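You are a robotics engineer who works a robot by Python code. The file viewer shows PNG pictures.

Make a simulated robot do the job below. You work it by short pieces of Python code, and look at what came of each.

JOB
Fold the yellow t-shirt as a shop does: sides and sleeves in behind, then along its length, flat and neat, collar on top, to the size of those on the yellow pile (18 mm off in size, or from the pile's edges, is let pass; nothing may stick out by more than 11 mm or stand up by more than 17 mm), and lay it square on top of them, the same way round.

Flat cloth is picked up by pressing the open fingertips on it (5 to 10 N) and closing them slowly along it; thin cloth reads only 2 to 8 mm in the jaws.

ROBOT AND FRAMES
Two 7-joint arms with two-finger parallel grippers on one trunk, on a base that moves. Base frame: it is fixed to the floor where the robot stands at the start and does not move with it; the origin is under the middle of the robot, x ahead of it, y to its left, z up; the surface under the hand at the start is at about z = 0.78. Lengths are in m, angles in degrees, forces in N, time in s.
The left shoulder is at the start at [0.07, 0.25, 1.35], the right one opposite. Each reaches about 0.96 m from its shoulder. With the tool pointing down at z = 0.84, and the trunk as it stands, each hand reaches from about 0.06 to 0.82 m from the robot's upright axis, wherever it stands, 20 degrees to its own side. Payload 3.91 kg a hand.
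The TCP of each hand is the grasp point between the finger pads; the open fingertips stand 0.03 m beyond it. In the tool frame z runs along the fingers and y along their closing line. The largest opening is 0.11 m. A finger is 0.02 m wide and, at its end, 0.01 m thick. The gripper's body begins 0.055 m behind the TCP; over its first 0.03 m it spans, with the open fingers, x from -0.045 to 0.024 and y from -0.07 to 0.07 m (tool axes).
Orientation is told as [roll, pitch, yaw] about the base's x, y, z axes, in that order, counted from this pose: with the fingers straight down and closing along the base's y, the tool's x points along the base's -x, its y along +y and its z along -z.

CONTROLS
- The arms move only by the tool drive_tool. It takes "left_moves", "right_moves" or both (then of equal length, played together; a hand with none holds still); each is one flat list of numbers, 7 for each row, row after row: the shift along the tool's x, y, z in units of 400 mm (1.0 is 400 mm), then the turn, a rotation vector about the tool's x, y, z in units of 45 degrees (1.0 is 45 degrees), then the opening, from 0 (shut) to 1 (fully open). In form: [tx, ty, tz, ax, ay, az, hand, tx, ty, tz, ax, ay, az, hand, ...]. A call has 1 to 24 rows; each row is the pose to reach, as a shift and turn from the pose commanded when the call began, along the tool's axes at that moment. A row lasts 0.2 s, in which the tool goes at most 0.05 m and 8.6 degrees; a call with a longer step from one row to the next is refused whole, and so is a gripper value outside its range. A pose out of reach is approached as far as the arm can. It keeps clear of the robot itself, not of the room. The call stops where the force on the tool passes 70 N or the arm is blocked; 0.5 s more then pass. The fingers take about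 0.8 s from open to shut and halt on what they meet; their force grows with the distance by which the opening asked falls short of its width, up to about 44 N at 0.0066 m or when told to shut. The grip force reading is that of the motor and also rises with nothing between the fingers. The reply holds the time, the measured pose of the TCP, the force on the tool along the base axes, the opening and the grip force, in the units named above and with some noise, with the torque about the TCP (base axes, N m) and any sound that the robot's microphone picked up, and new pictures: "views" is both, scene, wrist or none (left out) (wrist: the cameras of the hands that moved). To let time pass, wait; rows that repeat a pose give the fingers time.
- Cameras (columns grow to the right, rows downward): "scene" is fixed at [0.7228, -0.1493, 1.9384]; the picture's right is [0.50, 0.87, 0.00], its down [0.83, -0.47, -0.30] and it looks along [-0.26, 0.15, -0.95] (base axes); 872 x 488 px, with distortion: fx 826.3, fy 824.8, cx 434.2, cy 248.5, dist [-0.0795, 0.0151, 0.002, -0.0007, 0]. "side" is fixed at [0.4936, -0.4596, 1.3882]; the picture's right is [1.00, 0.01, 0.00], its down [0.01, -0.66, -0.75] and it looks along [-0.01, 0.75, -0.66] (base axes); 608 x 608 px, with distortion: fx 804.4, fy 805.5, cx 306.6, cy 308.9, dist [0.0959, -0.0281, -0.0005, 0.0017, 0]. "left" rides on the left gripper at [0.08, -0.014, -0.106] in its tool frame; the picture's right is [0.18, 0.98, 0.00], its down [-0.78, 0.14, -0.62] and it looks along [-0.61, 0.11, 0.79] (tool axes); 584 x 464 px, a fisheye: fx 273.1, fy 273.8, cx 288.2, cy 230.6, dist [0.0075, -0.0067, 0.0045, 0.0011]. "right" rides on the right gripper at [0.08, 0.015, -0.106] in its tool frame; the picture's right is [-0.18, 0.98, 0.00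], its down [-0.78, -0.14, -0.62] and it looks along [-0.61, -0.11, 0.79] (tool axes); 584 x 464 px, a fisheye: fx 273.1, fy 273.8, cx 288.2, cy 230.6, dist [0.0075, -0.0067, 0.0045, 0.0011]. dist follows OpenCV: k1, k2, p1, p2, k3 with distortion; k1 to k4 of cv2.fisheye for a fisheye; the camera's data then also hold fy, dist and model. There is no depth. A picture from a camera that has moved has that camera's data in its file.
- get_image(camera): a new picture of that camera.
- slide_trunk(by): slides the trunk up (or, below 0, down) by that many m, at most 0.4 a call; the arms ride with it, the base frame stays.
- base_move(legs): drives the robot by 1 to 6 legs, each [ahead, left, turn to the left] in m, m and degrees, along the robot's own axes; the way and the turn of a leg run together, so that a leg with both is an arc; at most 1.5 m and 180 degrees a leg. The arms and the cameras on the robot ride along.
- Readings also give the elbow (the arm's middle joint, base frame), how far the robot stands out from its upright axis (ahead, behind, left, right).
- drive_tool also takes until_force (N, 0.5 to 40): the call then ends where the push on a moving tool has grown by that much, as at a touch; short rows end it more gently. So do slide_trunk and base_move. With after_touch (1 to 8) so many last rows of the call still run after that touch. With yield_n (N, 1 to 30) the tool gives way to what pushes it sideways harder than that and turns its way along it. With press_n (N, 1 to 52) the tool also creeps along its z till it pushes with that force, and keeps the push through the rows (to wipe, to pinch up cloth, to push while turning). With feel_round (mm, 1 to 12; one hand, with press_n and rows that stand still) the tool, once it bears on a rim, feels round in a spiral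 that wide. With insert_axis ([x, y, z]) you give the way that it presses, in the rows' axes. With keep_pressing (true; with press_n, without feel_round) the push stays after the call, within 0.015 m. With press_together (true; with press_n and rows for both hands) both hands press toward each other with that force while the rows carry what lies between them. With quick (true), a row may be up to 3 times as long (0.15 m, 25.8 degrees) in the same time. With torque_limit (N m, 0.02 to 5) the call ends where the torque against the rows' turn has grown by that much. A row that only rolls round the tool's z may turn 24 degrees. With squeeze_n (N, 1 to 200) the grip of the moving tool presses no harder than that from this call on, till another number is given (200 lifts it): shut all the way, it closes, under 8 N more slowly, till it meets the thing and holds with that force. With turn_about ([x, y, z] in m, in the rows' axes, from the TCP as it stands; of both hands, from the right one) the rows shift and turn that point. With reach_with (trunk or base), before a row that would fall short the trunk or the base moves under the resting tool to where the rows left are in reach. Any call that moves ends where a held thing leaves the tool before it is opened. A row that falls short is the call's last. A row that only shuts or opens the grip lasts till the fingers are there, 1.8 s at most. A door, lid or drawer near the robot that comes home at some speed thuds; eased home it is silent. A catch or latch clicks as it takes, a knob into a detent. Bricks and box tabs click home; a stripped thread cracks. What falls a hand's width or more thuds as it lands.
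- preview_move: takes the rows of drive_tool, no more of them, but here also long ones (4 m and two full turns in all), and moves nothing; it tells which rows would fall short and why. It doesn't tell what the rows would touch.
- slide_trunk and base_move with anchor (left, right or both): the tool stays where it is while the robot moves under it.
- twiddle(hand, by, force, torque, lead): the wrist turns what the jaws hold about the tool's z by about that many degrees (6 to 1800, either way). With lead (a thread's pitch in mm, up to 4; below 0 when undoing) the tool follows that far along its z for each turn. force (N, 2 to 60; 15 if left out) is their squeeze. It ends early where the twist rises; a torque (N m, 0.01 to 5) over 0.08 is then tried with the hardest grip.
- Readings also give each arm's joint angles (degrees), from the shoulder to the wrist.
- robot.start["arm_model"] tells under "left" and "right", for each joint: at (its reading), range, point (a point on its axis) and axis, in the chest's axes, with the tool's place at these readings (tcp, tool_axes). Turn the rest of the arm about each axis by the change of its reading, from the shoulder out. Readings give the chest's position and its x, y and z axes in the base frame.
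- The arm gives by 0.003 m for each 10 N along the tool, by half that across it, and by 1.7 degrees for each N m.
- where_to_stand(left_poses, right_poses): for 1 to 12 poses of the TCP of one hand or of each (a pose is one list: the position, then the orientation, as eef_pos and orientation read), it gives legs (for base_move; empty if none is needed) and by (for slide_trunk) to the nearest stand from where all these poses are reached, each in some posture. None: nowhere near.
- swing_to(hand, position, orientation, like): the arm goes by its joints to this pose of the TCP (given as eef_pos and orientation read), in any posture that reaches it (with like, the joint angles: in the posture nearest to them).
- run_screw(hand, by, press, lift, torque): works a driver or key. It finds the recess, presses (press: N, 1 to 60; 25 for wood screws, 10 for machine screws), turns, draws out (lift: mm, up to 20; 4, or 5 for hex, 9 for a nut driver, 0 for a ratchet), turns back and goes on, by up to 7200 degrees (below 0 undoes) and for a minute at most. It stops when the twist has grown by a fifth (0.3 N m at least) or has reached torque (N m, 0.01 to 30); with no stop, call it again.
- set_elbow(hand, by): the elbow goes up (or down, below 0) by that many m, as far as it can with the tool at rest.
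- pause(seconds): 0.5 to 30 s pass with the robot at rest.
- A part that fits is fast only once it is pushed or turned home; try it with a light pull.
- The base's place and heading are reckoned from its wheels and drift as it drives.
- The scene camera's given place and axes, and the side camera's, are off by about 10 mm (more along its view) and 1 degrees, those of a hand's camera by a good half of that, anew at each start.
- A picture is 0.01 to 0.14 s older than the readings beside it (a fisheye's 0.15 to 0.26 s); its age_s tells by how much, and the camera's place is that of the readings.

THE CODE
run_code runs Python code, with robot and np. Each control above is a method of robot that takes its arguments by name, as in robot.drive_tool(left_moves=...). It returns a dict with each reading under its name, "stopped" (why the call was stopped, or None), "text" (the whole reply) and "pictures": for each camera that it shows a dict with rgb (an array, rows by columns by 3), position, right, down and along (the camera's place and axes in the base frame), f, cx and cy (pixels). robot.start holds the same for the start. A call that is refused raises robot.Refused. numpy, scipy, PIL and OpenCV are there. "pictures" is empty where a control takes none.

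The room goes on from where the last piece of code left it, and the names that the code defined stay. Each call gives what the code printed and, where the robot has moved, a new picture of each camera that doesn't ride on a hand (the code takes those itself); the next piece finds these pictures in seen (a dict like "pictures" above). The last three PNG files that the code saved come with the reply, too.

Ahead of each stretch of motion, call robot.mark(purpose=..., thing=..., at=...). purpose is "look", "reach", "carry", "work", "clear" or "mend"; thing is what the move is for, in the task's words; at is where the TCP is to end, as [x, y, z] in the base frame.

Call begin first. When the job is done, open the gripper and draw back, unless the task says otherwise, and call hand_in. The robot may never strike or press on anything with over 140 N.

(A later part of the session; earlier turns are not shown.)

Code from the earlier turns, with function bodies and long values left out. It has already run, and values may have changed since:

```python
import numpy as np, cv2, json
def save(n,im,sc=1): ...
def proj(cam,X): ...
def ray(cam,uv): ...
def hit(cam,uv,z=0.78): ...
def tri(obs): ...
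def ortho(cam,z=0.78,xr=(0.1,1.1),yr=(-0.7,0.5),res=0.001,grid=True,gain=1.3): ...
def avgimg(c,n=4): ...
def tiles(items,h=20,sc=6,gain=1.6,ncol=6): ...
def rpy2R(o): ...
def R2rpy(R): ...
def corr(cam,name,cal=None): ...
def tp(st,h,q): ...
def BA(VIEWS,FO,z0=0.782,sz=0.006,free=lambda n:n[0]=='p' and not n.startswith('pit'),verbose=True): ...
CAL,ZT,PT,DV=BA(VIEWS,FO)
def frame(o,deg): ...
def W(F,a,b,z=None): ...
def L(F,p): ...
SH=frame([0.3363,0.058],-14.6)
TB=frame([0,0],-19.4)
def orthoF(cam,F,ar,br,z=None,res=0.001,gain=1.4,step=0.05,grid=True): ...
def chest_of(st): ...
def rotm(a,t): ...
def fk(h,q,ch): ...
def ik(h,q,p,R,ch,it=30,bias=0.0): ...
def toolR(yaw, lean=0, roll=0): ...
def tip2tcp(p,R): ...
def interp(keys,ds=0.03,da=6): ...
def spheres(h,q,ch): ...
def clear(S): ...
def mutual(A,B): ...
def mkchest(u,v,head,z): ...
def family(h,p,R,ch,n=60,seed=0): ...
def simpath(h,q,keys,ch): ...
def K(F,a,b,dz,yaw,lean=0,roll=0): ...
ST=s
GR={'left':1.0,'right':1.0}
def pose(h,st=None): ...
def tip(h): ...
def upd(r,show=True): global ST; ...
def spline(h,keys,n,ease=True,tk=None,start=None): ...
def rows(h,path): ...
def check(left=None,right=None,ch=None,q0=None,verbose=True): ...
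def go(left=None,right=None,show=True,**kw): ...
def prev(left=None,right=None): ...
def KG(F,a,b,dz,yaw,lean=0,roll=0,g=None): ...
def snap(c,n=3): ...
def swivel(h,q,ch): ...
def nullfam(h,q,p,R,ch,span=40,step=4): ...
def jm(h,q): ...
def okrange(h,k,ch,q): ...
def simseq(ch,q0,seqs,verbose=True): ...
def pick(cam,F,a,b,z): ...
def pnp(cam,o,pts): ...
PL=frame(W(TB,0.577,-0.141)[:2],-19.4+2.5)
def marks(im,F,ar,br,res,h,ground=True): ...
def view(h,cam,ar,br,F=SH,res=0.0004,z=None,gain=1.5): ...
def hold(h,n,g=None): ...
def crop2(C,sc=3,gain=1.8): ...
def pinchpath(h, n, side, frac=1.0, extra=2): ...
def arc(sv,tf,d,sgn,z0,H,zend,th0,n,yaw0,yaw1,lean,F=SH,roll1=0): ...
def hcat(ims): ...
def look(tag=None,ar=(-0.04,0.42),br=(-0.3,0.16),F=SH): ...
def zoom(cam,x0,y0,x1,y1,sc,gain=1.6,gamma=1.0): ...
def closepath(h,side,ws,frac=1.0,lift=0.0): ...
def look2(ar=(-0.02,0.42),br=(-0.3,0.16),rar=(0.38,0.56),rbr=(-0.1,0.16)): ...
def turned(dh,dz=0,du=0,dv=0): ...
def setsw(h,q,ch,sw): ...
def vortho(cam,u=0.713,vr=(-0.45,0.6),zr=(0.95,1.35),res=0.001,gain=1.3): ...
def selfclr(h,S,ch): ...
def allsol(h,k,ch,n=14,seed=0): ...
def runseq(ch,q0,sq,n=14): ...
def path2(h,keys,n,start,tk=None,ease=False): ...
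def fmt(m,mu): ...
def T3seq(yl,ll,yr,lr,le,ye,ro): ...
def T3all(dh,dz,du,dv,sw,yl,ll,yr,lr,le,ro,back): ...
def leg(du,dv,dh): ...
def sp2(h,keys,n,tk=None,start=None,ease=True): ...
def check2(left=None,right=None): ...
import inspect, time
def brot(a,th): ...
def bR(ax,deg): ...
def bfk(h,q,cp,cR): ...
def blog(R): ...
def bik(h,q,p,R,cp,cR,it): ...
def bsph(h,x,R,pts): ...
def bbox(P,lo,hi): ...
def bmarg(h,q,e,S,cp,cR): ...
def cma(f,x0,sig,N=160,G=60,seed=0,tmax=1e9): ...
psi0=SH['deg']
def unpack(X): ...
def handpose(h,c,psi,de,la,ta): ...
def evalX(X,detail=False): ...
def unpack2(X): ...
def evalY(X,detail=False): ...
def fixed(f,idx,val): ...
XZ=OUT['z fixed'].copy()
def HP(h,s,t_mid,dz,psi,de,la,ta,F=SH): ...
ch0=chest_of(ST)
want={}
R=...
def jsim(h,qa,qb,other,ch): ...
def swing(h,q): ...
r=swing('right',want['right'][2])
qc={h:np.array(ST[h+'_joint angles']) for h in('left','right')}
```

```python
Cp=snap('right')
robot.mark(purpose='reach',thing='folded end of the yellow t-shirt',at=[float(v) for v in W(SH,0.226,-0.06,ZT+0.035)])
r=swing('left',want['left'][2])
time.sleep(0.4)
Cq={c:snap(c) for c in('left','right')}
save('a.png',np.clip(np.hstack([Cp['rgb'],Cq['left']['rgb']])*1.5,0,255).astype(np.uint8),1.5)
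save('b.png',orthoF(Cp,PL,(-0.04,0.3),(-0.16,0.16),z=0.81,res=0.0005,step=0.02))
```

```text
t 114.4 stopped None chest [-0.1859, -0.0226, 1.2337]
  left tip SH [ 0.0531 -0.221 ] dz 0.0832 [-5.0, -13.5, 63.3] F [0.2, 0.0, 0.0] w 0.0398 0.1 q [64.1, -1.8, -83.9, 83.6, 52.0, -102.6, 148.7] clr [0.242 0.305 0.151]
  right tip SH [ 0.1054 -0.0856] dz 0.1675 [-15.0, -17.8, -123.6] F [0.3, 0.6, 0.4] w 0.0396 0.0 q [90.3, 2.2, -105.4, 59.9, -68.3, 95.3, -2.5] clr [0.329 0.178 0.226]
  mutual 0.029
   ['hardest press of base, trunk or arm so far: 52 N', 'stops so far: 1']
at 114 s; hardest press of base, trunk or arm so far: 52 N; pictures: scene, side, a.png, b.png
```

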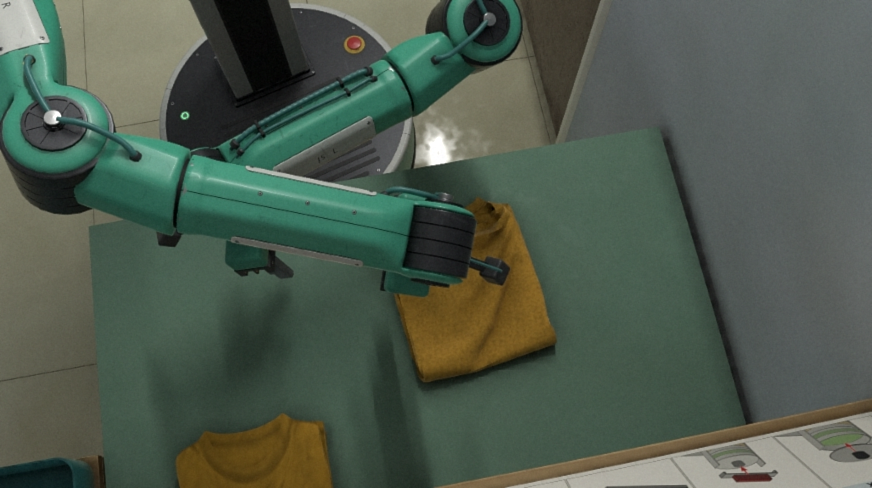

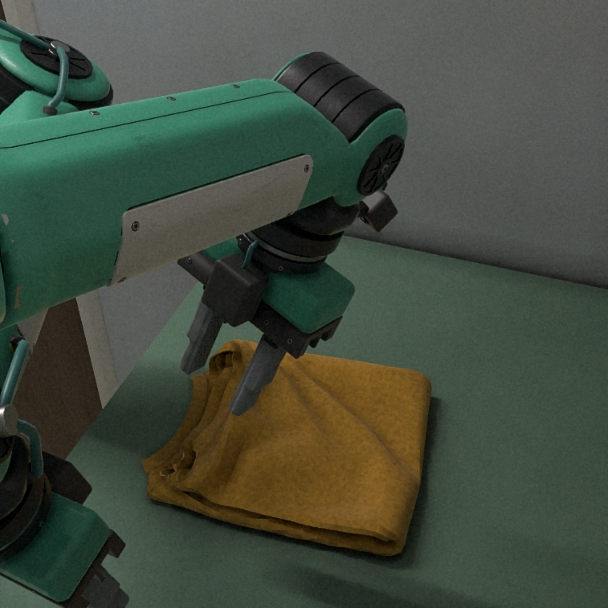

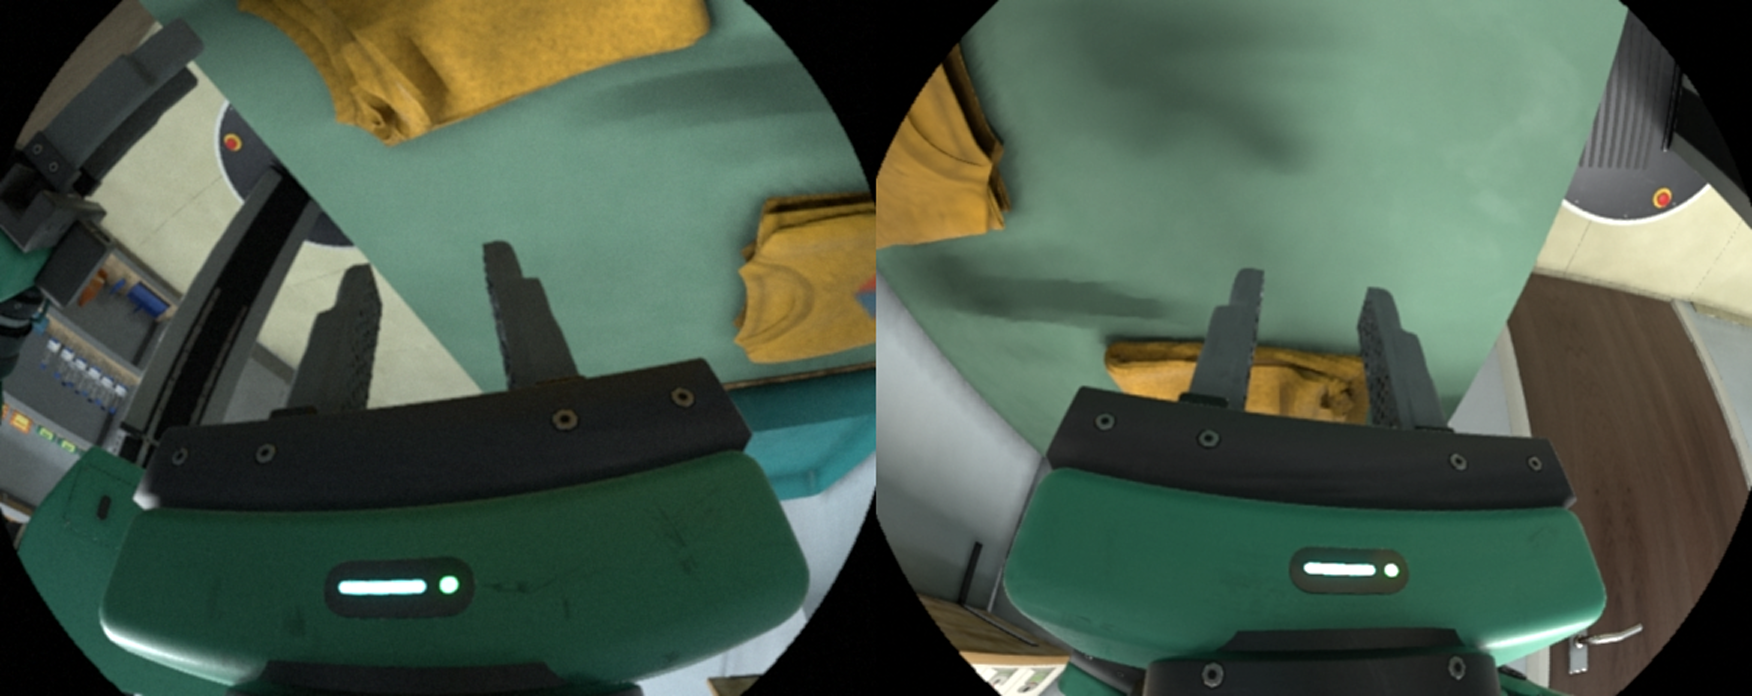

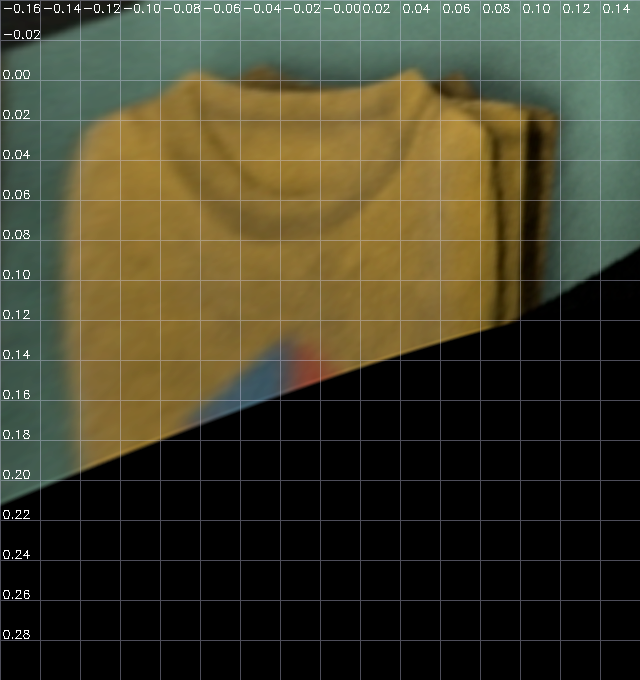

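```python
Cr0={c:snap(c) for c in('scene','side')};STr0=dict(ST)
b0=L(TB,np.array(ST['robot x, y, heading'][:2]));hd0=ST['robot x, y, heading'][2]
robot.mark(purpose='reach',thing='folded end of the yellow t-shirt',at=[float(v) for v in want['left'][0]])
upd(robot.base_move(legs=[leg(XZ[0]-b0[0],XZ[1]-b0[1],XZ[2]-hd0)]));print(ST['robot x, y, heading'],L(TB,np.array(ST['robot x, y, heading'][:2])))
time.sleep(0.4)
C30={c:snap(c) for c in('left','right','scene','side')}
save('a.png',np.clip(np.hstack([C30['left']['rgb'],C30['right']['rgb']])*1.5,0,255).astype(np.uint8),1.5)
ar=(0.14,0.32);br=(-0.14,0.16)
save('b.png',np.vstack([orthoF(C30[c],SH,ar,br,z=ZT+0.010,res=0.0004,step=0.02) for c in('left','right','side')]))
```

```text
t 116.2 stopped None chest [0.0019, -0.0705, 1.2338]
  left tip SH [ 0.2242 -0.0541] dz 0.0849 [-5.1, -13.5, 81.2] F [0.1, -0.2, -0.1] w 0.0398 0.1 q [64.1, -1.8, -83.9, 83.8, 52.0, -102.7, 148.8] clr [0.131 0.144 0.153]
  right tip SH [0.2322 0.0917] dz 0.1700 [-14.8, -17.7, -105.7] F [-0.4, 0.6, 0.3] w 0.0396 0.0 q [90.4, 2.3, -105.4, 60.2, -68.3, 95.3, -2.3] clr [0.124 0.085 0.229]
  mutual 0.030
   ['hardest press of base, trunk or arm so far: 52 N', 'stops so far: 1']
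[-0.0023, -0.0711, 13.9] [ 0.02144724 -0.0678271 ]
at 116 s; hardest press of base, trunk or arm so far: 52 N; pictures: scene, side, a.png, b.png
```

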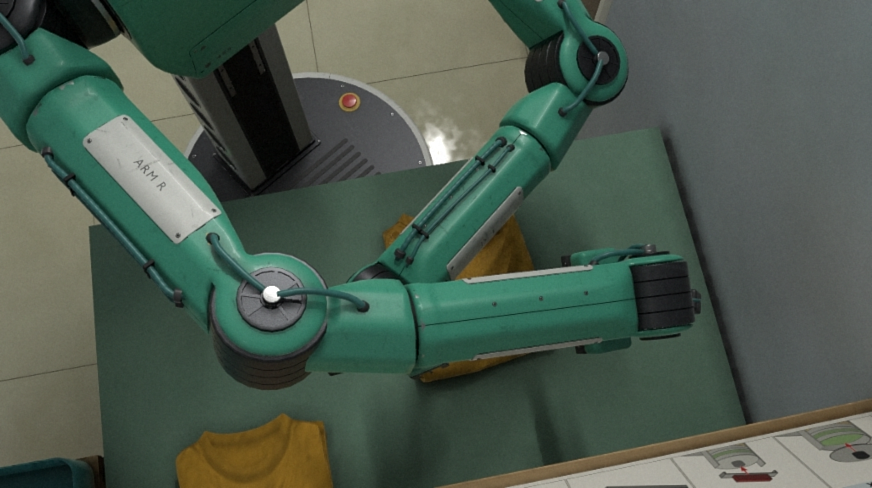

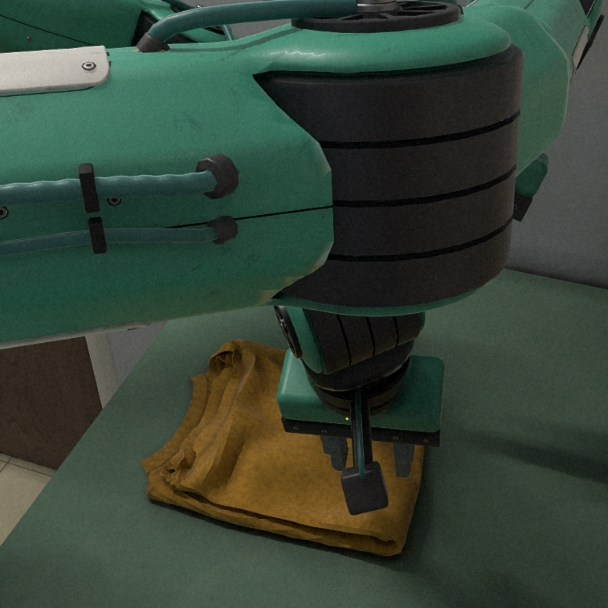

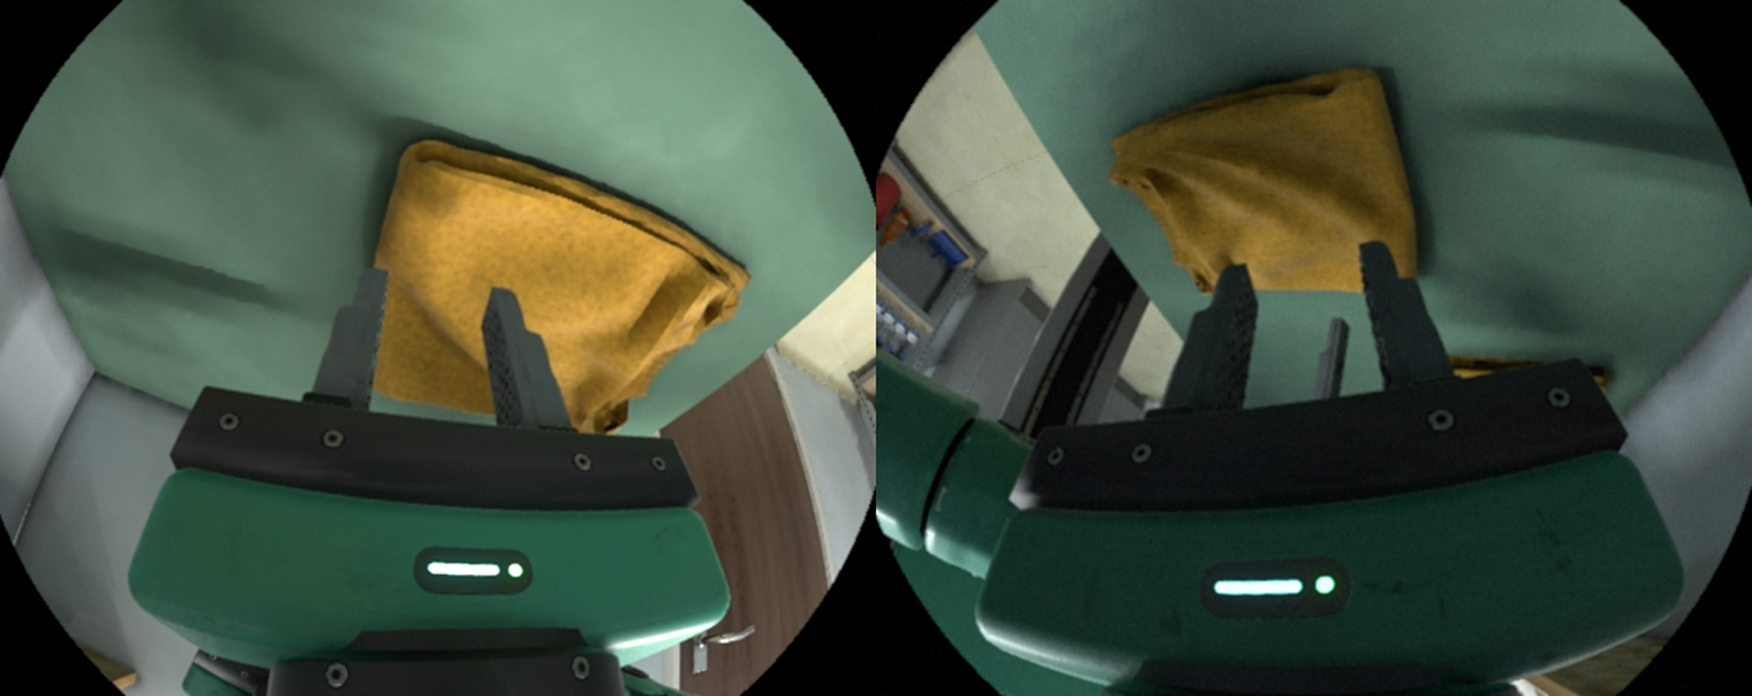

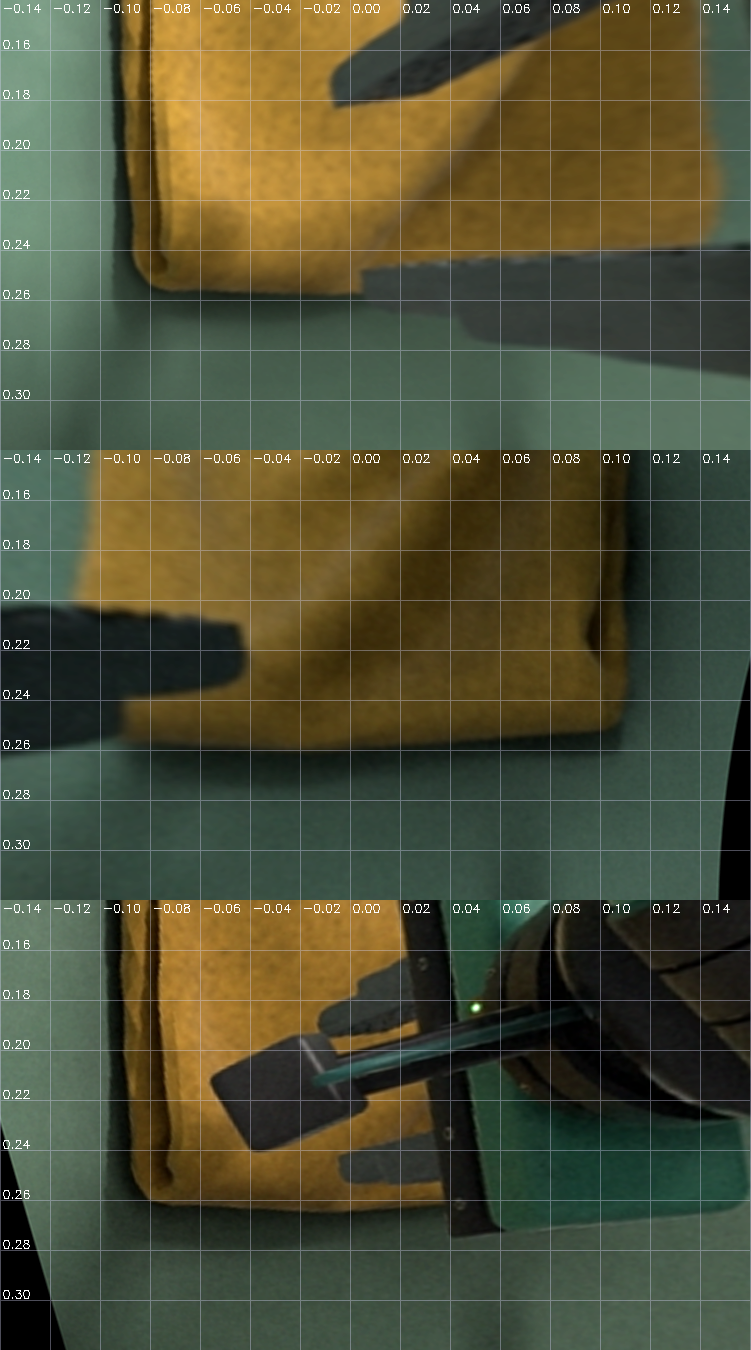

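```python
def HK(h,s,t,dz,psi,de,la,ta,g=None,F=SH):
    sg=-1 if h=='left' else 1
    R=bR('z',psi+de)@bR('y',ta)@bR('x',la)@toolR(-sg*90)
    return (W(F,s,t,ZT+dz)-0.03*R[:,2],R,g)
ks=[HK('left',0.243,-0.058,0.045,psi0,1,11,6,0.039),HK('left',0.245,-0.058,0.011,psi0,1,11,7,0.039)]
pl=sp2('left',ks,6);check2(left=pl)
robot.mark(purpose='reach',thing='folded end of the yellow t-shirt',at=[float(v) for v in ks[-1][0]])
go(left=pl)
time.sleep(0.4)
C31={c:snap(c) for c in('left','side','right')}
save('a.png',np.clip(C31['left']['rgb'][100:400,130:450]*1.4,0,255).astype(np.uint8),3)
save('b.png',np.clip(C31['side']['rgb'][400:600,280:500]*1.6,0,255).astype(np.uint8),4)
print('tool y in SH',pose('left')[1][:2,1]@SH['e1'])
```

```text
left step 0.017 4.9 err 0.000 wall/ledge/table [0.14  0.098 0.076] q [ 61.  -9. -85.  62.  57. -97. 133.]
mutual 0.036
   left jm 13 el 61 self 0.030 dq 6
t 117.9 stopped None chest [0.0042, -0.0702, 1.2339]
  left tip SH [ 0.2465 -0.0575] dz 0.0098 [7.2, -10.6, 75.2] F [0.1, -0.1, 1.3] w 0.0398 0.1 q [60.4, -8.3, -84.0, 63.0, 56.1, -97.9, 133.1] clr [0.178 0.111 0.077]
  right tip SH [0.2348 0.0922] dz 0.1681 [-15.0, -17.8, -105.7] F [-0.2, 0.7, 0.3] w 0.0396 0.0 q [90.3, 2.2, -105.4, 59.9, -68.3, 95.3, -2.5] clr [0.122 0.083 0.227]
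  mutual 0.048
   ["left joints allow a turn about the tool's z of: [310.0, -50.0]", 'hardest press of base, trunk or arm so far: 52 N', 'stops so far: 1']
tool y in SH -0.9921891347401178
at 118 s; hardest press of base, trunk or arm so far: 52 N; pictures: scene, side, a.png, b.png
```

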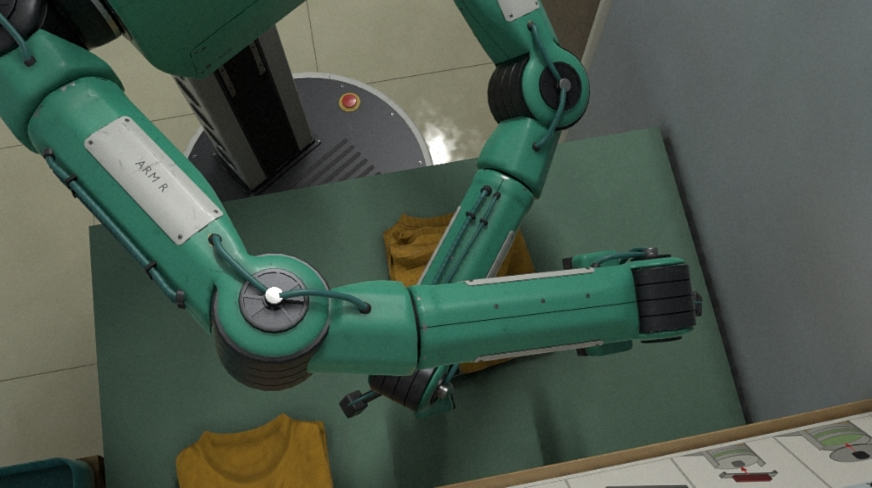

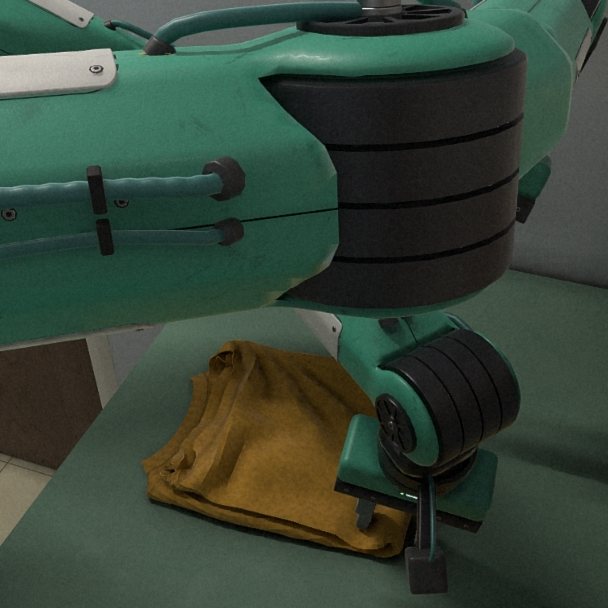

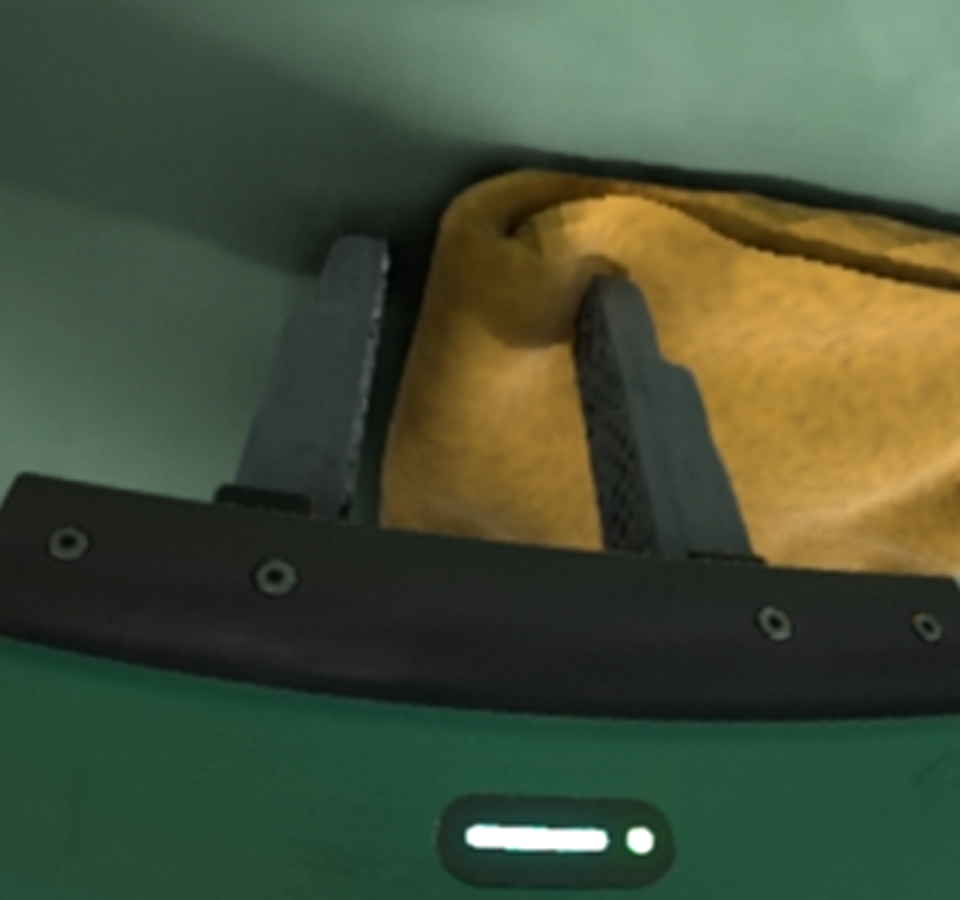

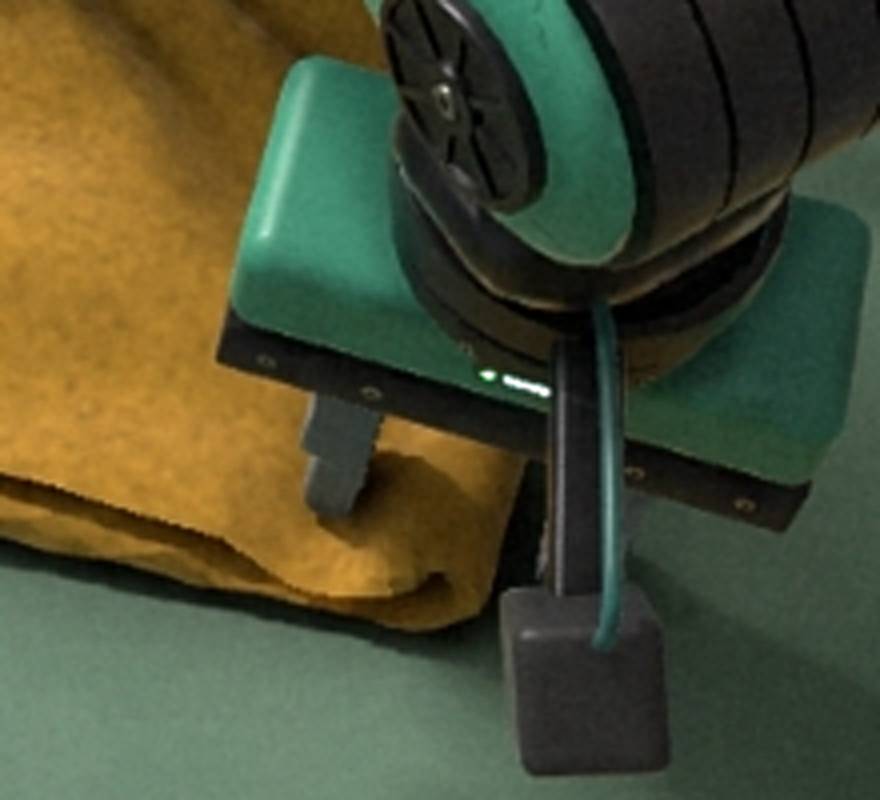

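```python
robot.mark(purpose='work',thing='pinch the folded end of the yellow t-shirt',at=[float(v) for v in pose('left')[0]])
T0=np.array(ST['left_ft_torque']);F0=np.array(ST['left_force'])
go(left=hold('left',5),press_n=6)
print('torque',ST['left_ft_torque'],T0,'about t:',np.array(ST['left_ft_torque'][:2])@SH['e2'],T0[:2]@SH['e2'])
p,R=pose('left');w=ST['left_grip_width']
print('finger corners dz',[[round((p+R@np.array([x,sg*(w/2+y),0.03]))[2]-ZT,4) for x in(-.01,.01) for y in(0,.01)] for sg in(1,-1)])
```

```text
t 119.1 stopped None chest [0.004, -0.0703, 1.2339]
  left tip SH [ 0.2466 -0.0573] dz 0.0080 [7.2, -10.6, 75.2] F [0.1, -0.5, 5.0] w 0.0398 0.0 q [60.2, -8.4, -84.0, 62.6, 56.0, -97.7, 132.9] clr [0.179 0.112 0.075]
  right tip SH [0.2347 0.0922] dz 0.1680 [-15.0, -17.8, -105.7] F [-0.1, 1.0, 0.4] w 0.0396 0.1 q [90.3, 2.2, -105.4, 59.9, -68.3, 95.3, -2.5] clr [0.123 0.083 0.227]
  mutual 0.049
   ['left_mean force: [0.13, -0.61, 3.17]', 'right_mean force: [-0.13, 0.89, 0.3]', "left joints allow a turn about the tool's z of: [310.0, -50.0]", 'hardest press of base, trunk or arm so far: 52 N', 'stops so far: 1']
torque [-0.02, 0.12, 0.02] [0.   0.06 0.01] about t: 0.11108371329297427 0.05806255022891827
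finger corners dz [[np.float64(0.0123), np.float64(0.0136), np.float64(0.0086), np.float64(0.0099)], [np.float64(0.0074), np.float64(0.0062), np.float64(0.0037), np.float64(0.0025)]]
at 119 s; hardest press of base, trunk or arm so far: 52 N; pictures: scene, side
```

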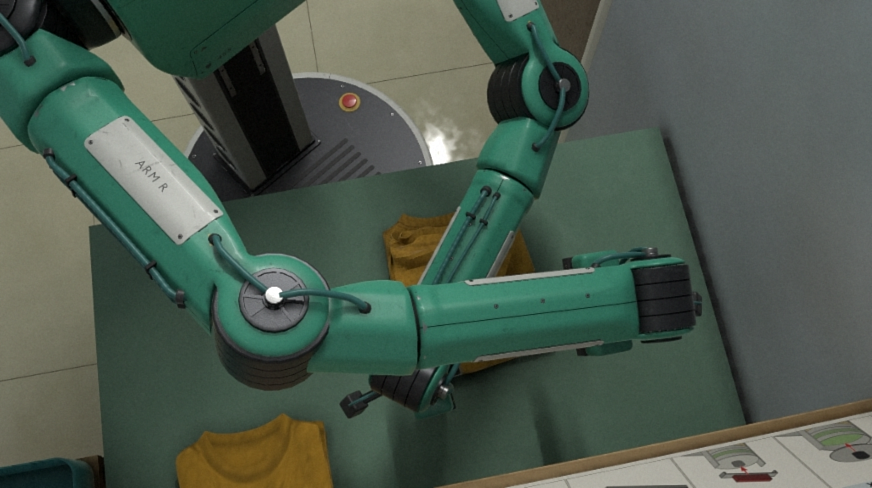

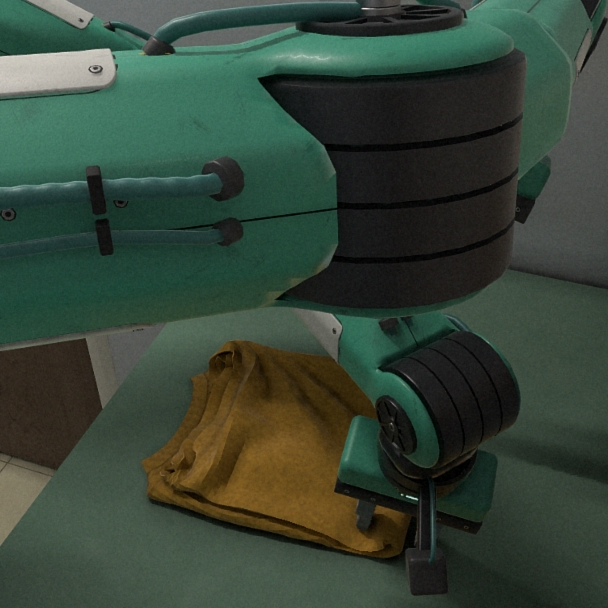

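```python
GR['left']=0.0398/0.11
go(left=closepath('left',+1,[0.035,0.031,0.027,0.023,0.019,0.015,0.011,0,0,0],0.85),press_n=6)
time.sleep(0.4)
C32={c:snap(c) for c in('left','side','right')}
save('a.png',np.clip(C32['left']['rgb'][100:400,130:450]*1.4,0,255).astype(np.uint8),3)
save('b.png',np.clip(C32['side']['rgb'][400:600,280:500]*1.6,0,255).astype(np.uint8),4)
save('c.png',orthoF(C32['right'],SH,(0.1,0.32),(-0.14,0.16),z=ZT+0.010,res=0.0004,step=0.02,gain=2))
```

```text
t 121.3 stopped None chest [0.0043, -0.0703, 1.2339]
  left tip SH [ 0.2332 -0.0564] dz 0.0103 [7.2, -11.0, 75.3] F [4.0, -0.7, 6.0] w 0.007 28.7 q [59.6, -6.7, -84.0, 66.7, 55.6, -99.2, 135.1] clr [0.169 0.122 0.077]
  right tip SH [0.2349 0.0923] dz 0.1681 [-15.0, -17.8, -105.7] F [0.0, 0.9, 0.2] w 0.0396 0.0 q [90.3, 2.2, -105.4, 59.9, -68.3, 95.3, -2.5] clr [0.123 0.082 0.227]
  mutual 0.052
   ['left_mean force: [3.21, -0.51, 4.75]', 'right_mean force: [-0.11, 0.83, 0.31]', "left joints allow a turn about the tool's z of: [310.0, -40.0]", 'hardest press of base, trunk or arm so far: 52 N', 'stops so far: 1']
at 121 s; hardest press of base, trunk or arm so far: 52 N; pictures: scene, side, a.png, b.png, c.png
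```

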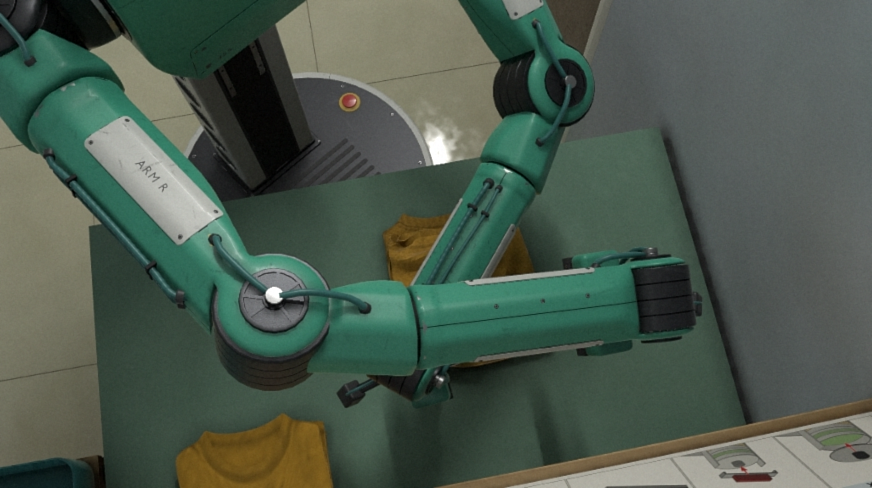

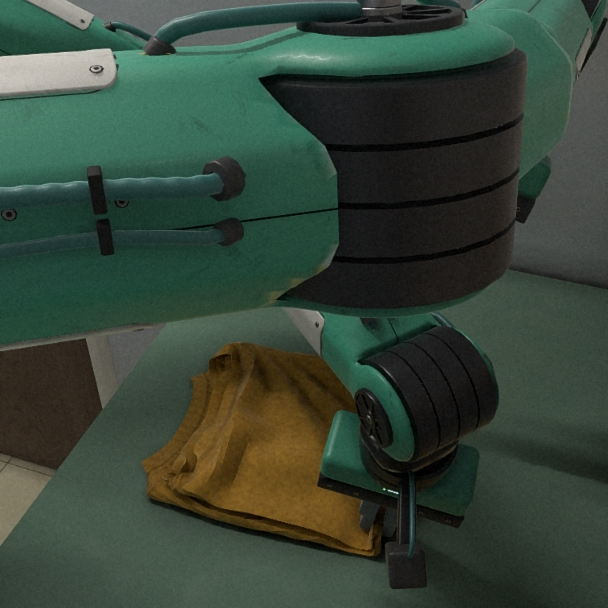

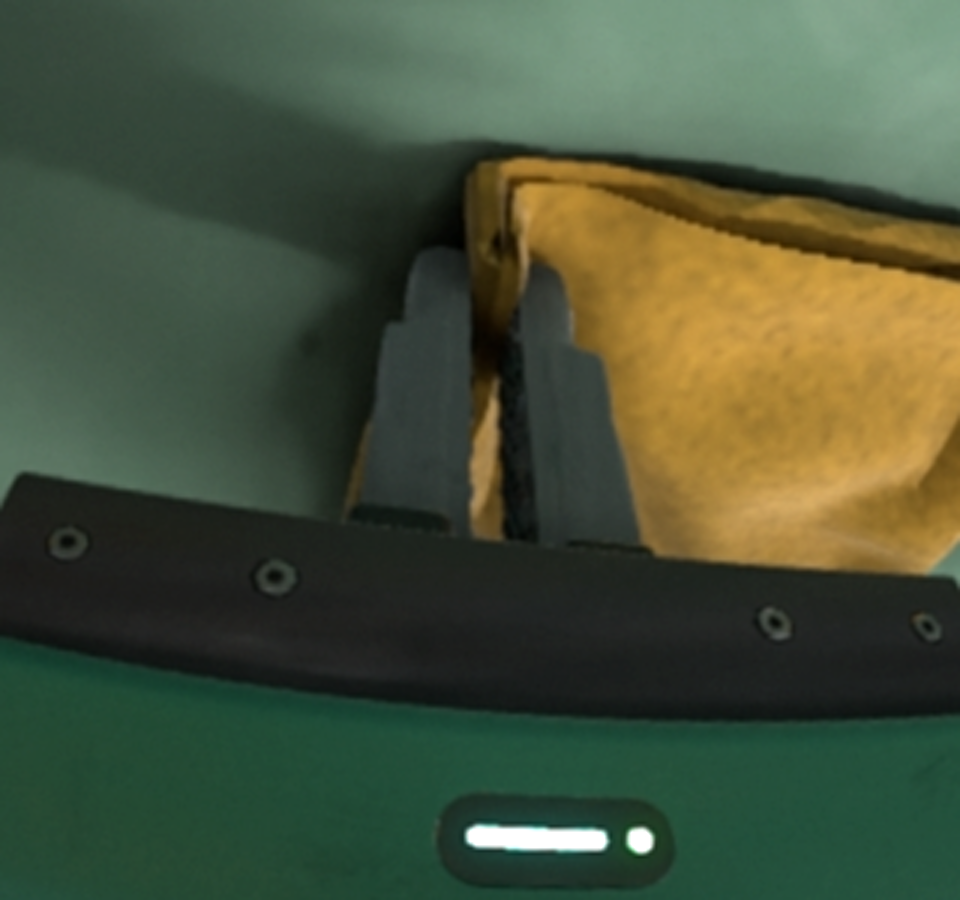

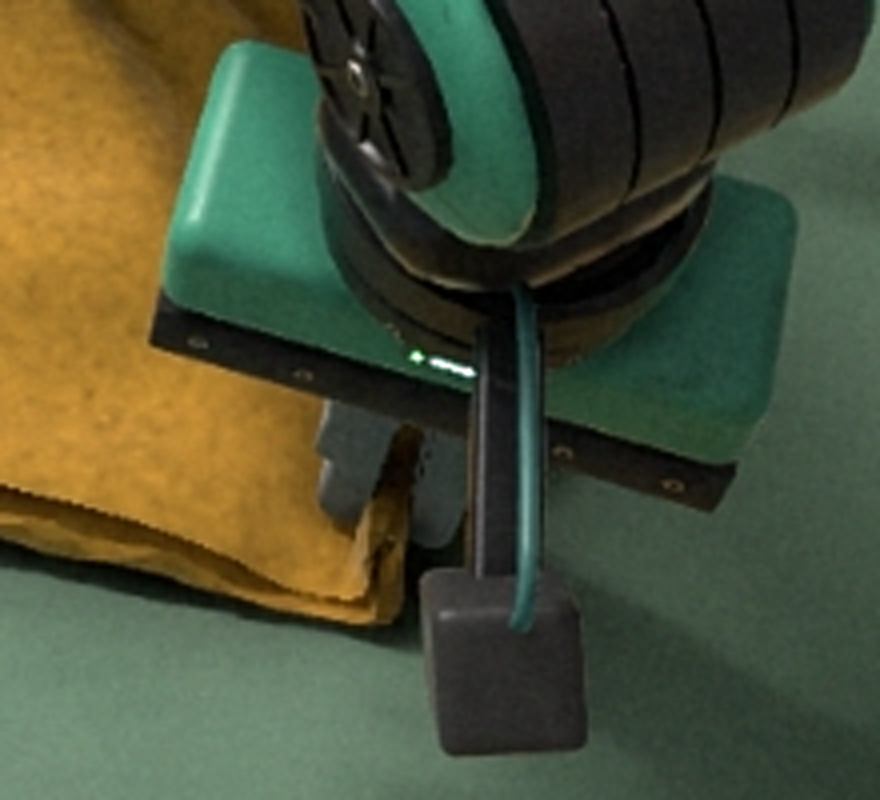

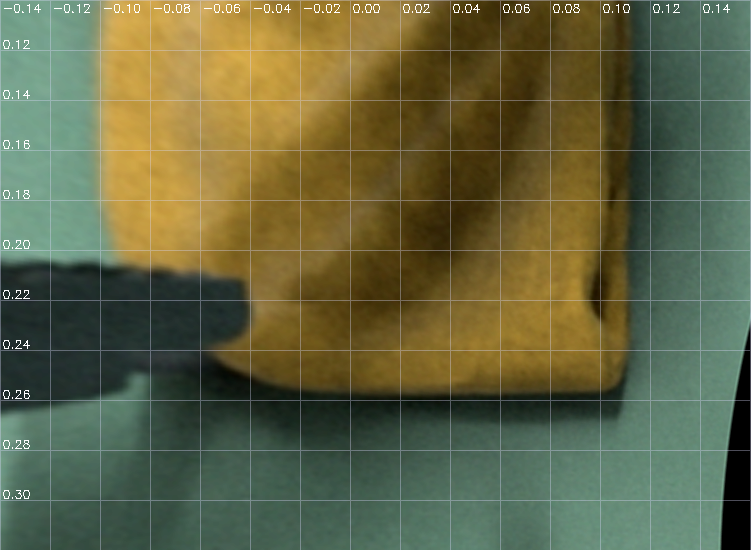

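```python
kl=[HK('left',0.230,-0.0565,0.018,psi0,2,11,-25,0)]
kr=[HK('right',0.241,0.084,0.07,psi0,-3,-14,9,0.0396),HK('right',0.2445,0.082,0.013,psi0,-3,-14,8,0.0396)]
n=9
pl=sp2('left',kl,6)+[kl[-1]]*3;pl=[(p,R,0) for p,R,g in pl]
pr=sp2('right',kr,n,tk=[0,0.6,1]);check2(pl,pr);prev(pl,pr)
```

```text
left step 0.004 6.7 err 0.000 wall/ledge/table [0.109 0.131 0.063] q [ 57.   4. -91.  91.  30. -86. 156.]
right step 0.022 1.7 err 0.000 wall/ledge/table [0.122 0.08  0.076] q [  79.    1. -112.   56.  -79.   80.   -5.]
mutual 0.042
   left jm 16 el 69 self 0.035 dq 5
   right jm 20 el 55 self 0.057 dq 2
every row is in reach
at 121 s; hardest press of base, trunk or arm so far: 52 N; pictures: scene, side
```

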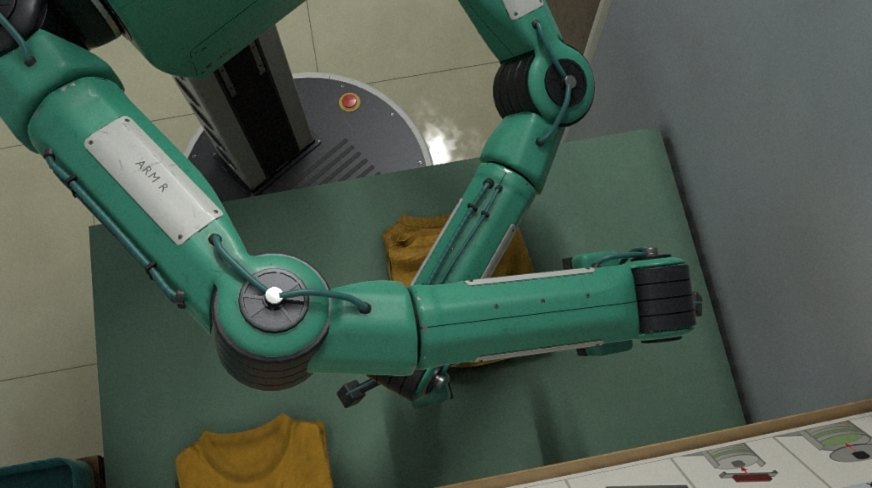

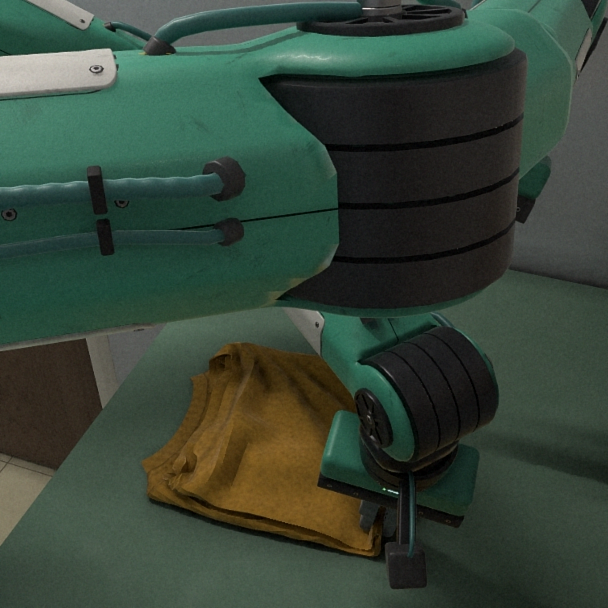

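```python
kr=[HK('right',0.2435,0.082,0.042,psi0,-3,-14,8,0.0396)]
pl=[(p,R,0) for p,R,g in sp2('left',kl,6)+[kl[-1]]];pr=sp2('right',kr,7)
robot.mark(purpose='reach',thing='other corner of the folded end of the yellow t-shirt',at=[float(v) for v in HK('right',0.2445,0.082,0.01,psi0,-3,-14,8)[0]])
go(pl,pr)
time.sleep(0.4)
C33={c:snap(c) for c in('left','side','right')}
save('a.png',np.clip(np.hstack([C33[c]['rgb'][100:400,130:450] for c in('left','right')])*1.6,0,255).astype(np.uint8),2.5)
save('c.png',marks(orthoF(C33['right'],SH,(0.16,0.32),(-0.04,0.16),z=ZT+0.012,res=0.0003,step=0.02,gain=2),SH,(0.16,0.32),(-0.04,0.16),0.0003,'right'))
```

```text
t 123.1 stopped None chest [0.0037, -0.0701, 1.2341]
  left tip SH [ 0.2281 -0.0569] dz 0.0170 [-25.4, -9.8, 81.9] F [0.2, 0.4, 4.5] w 0.0068 26.6 q [56.4, 4.3, -90.7, 92.2, 29.1, -87.0, 155.9] clr [0.109 0.234 0.063]
  right tip SH [0.2421 0.0825] dz 0.0424 [-8.1, -13.9, -105.6] F [-0.1, 0.9, 0.7] w 0.0396 0.0 q [82.1, 2.6, -111.0, 60.8, -79.0, 81.6, -2.8] clr [0.139 0.096 0.108]
  mutual 0.062
   ["left joints allow a turn about the tool's z of: [360.0, -50.0]", "right joints allow a turn about the tool's z of: [180.0, -160.0]", 'hardest press of base, trunk or arm so far: 52 N', 'stops so far: 1']
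at 123 s; hardest press of base, trunk or arm so far: 52 N; pictures: scene, side, a.png, c.png
```

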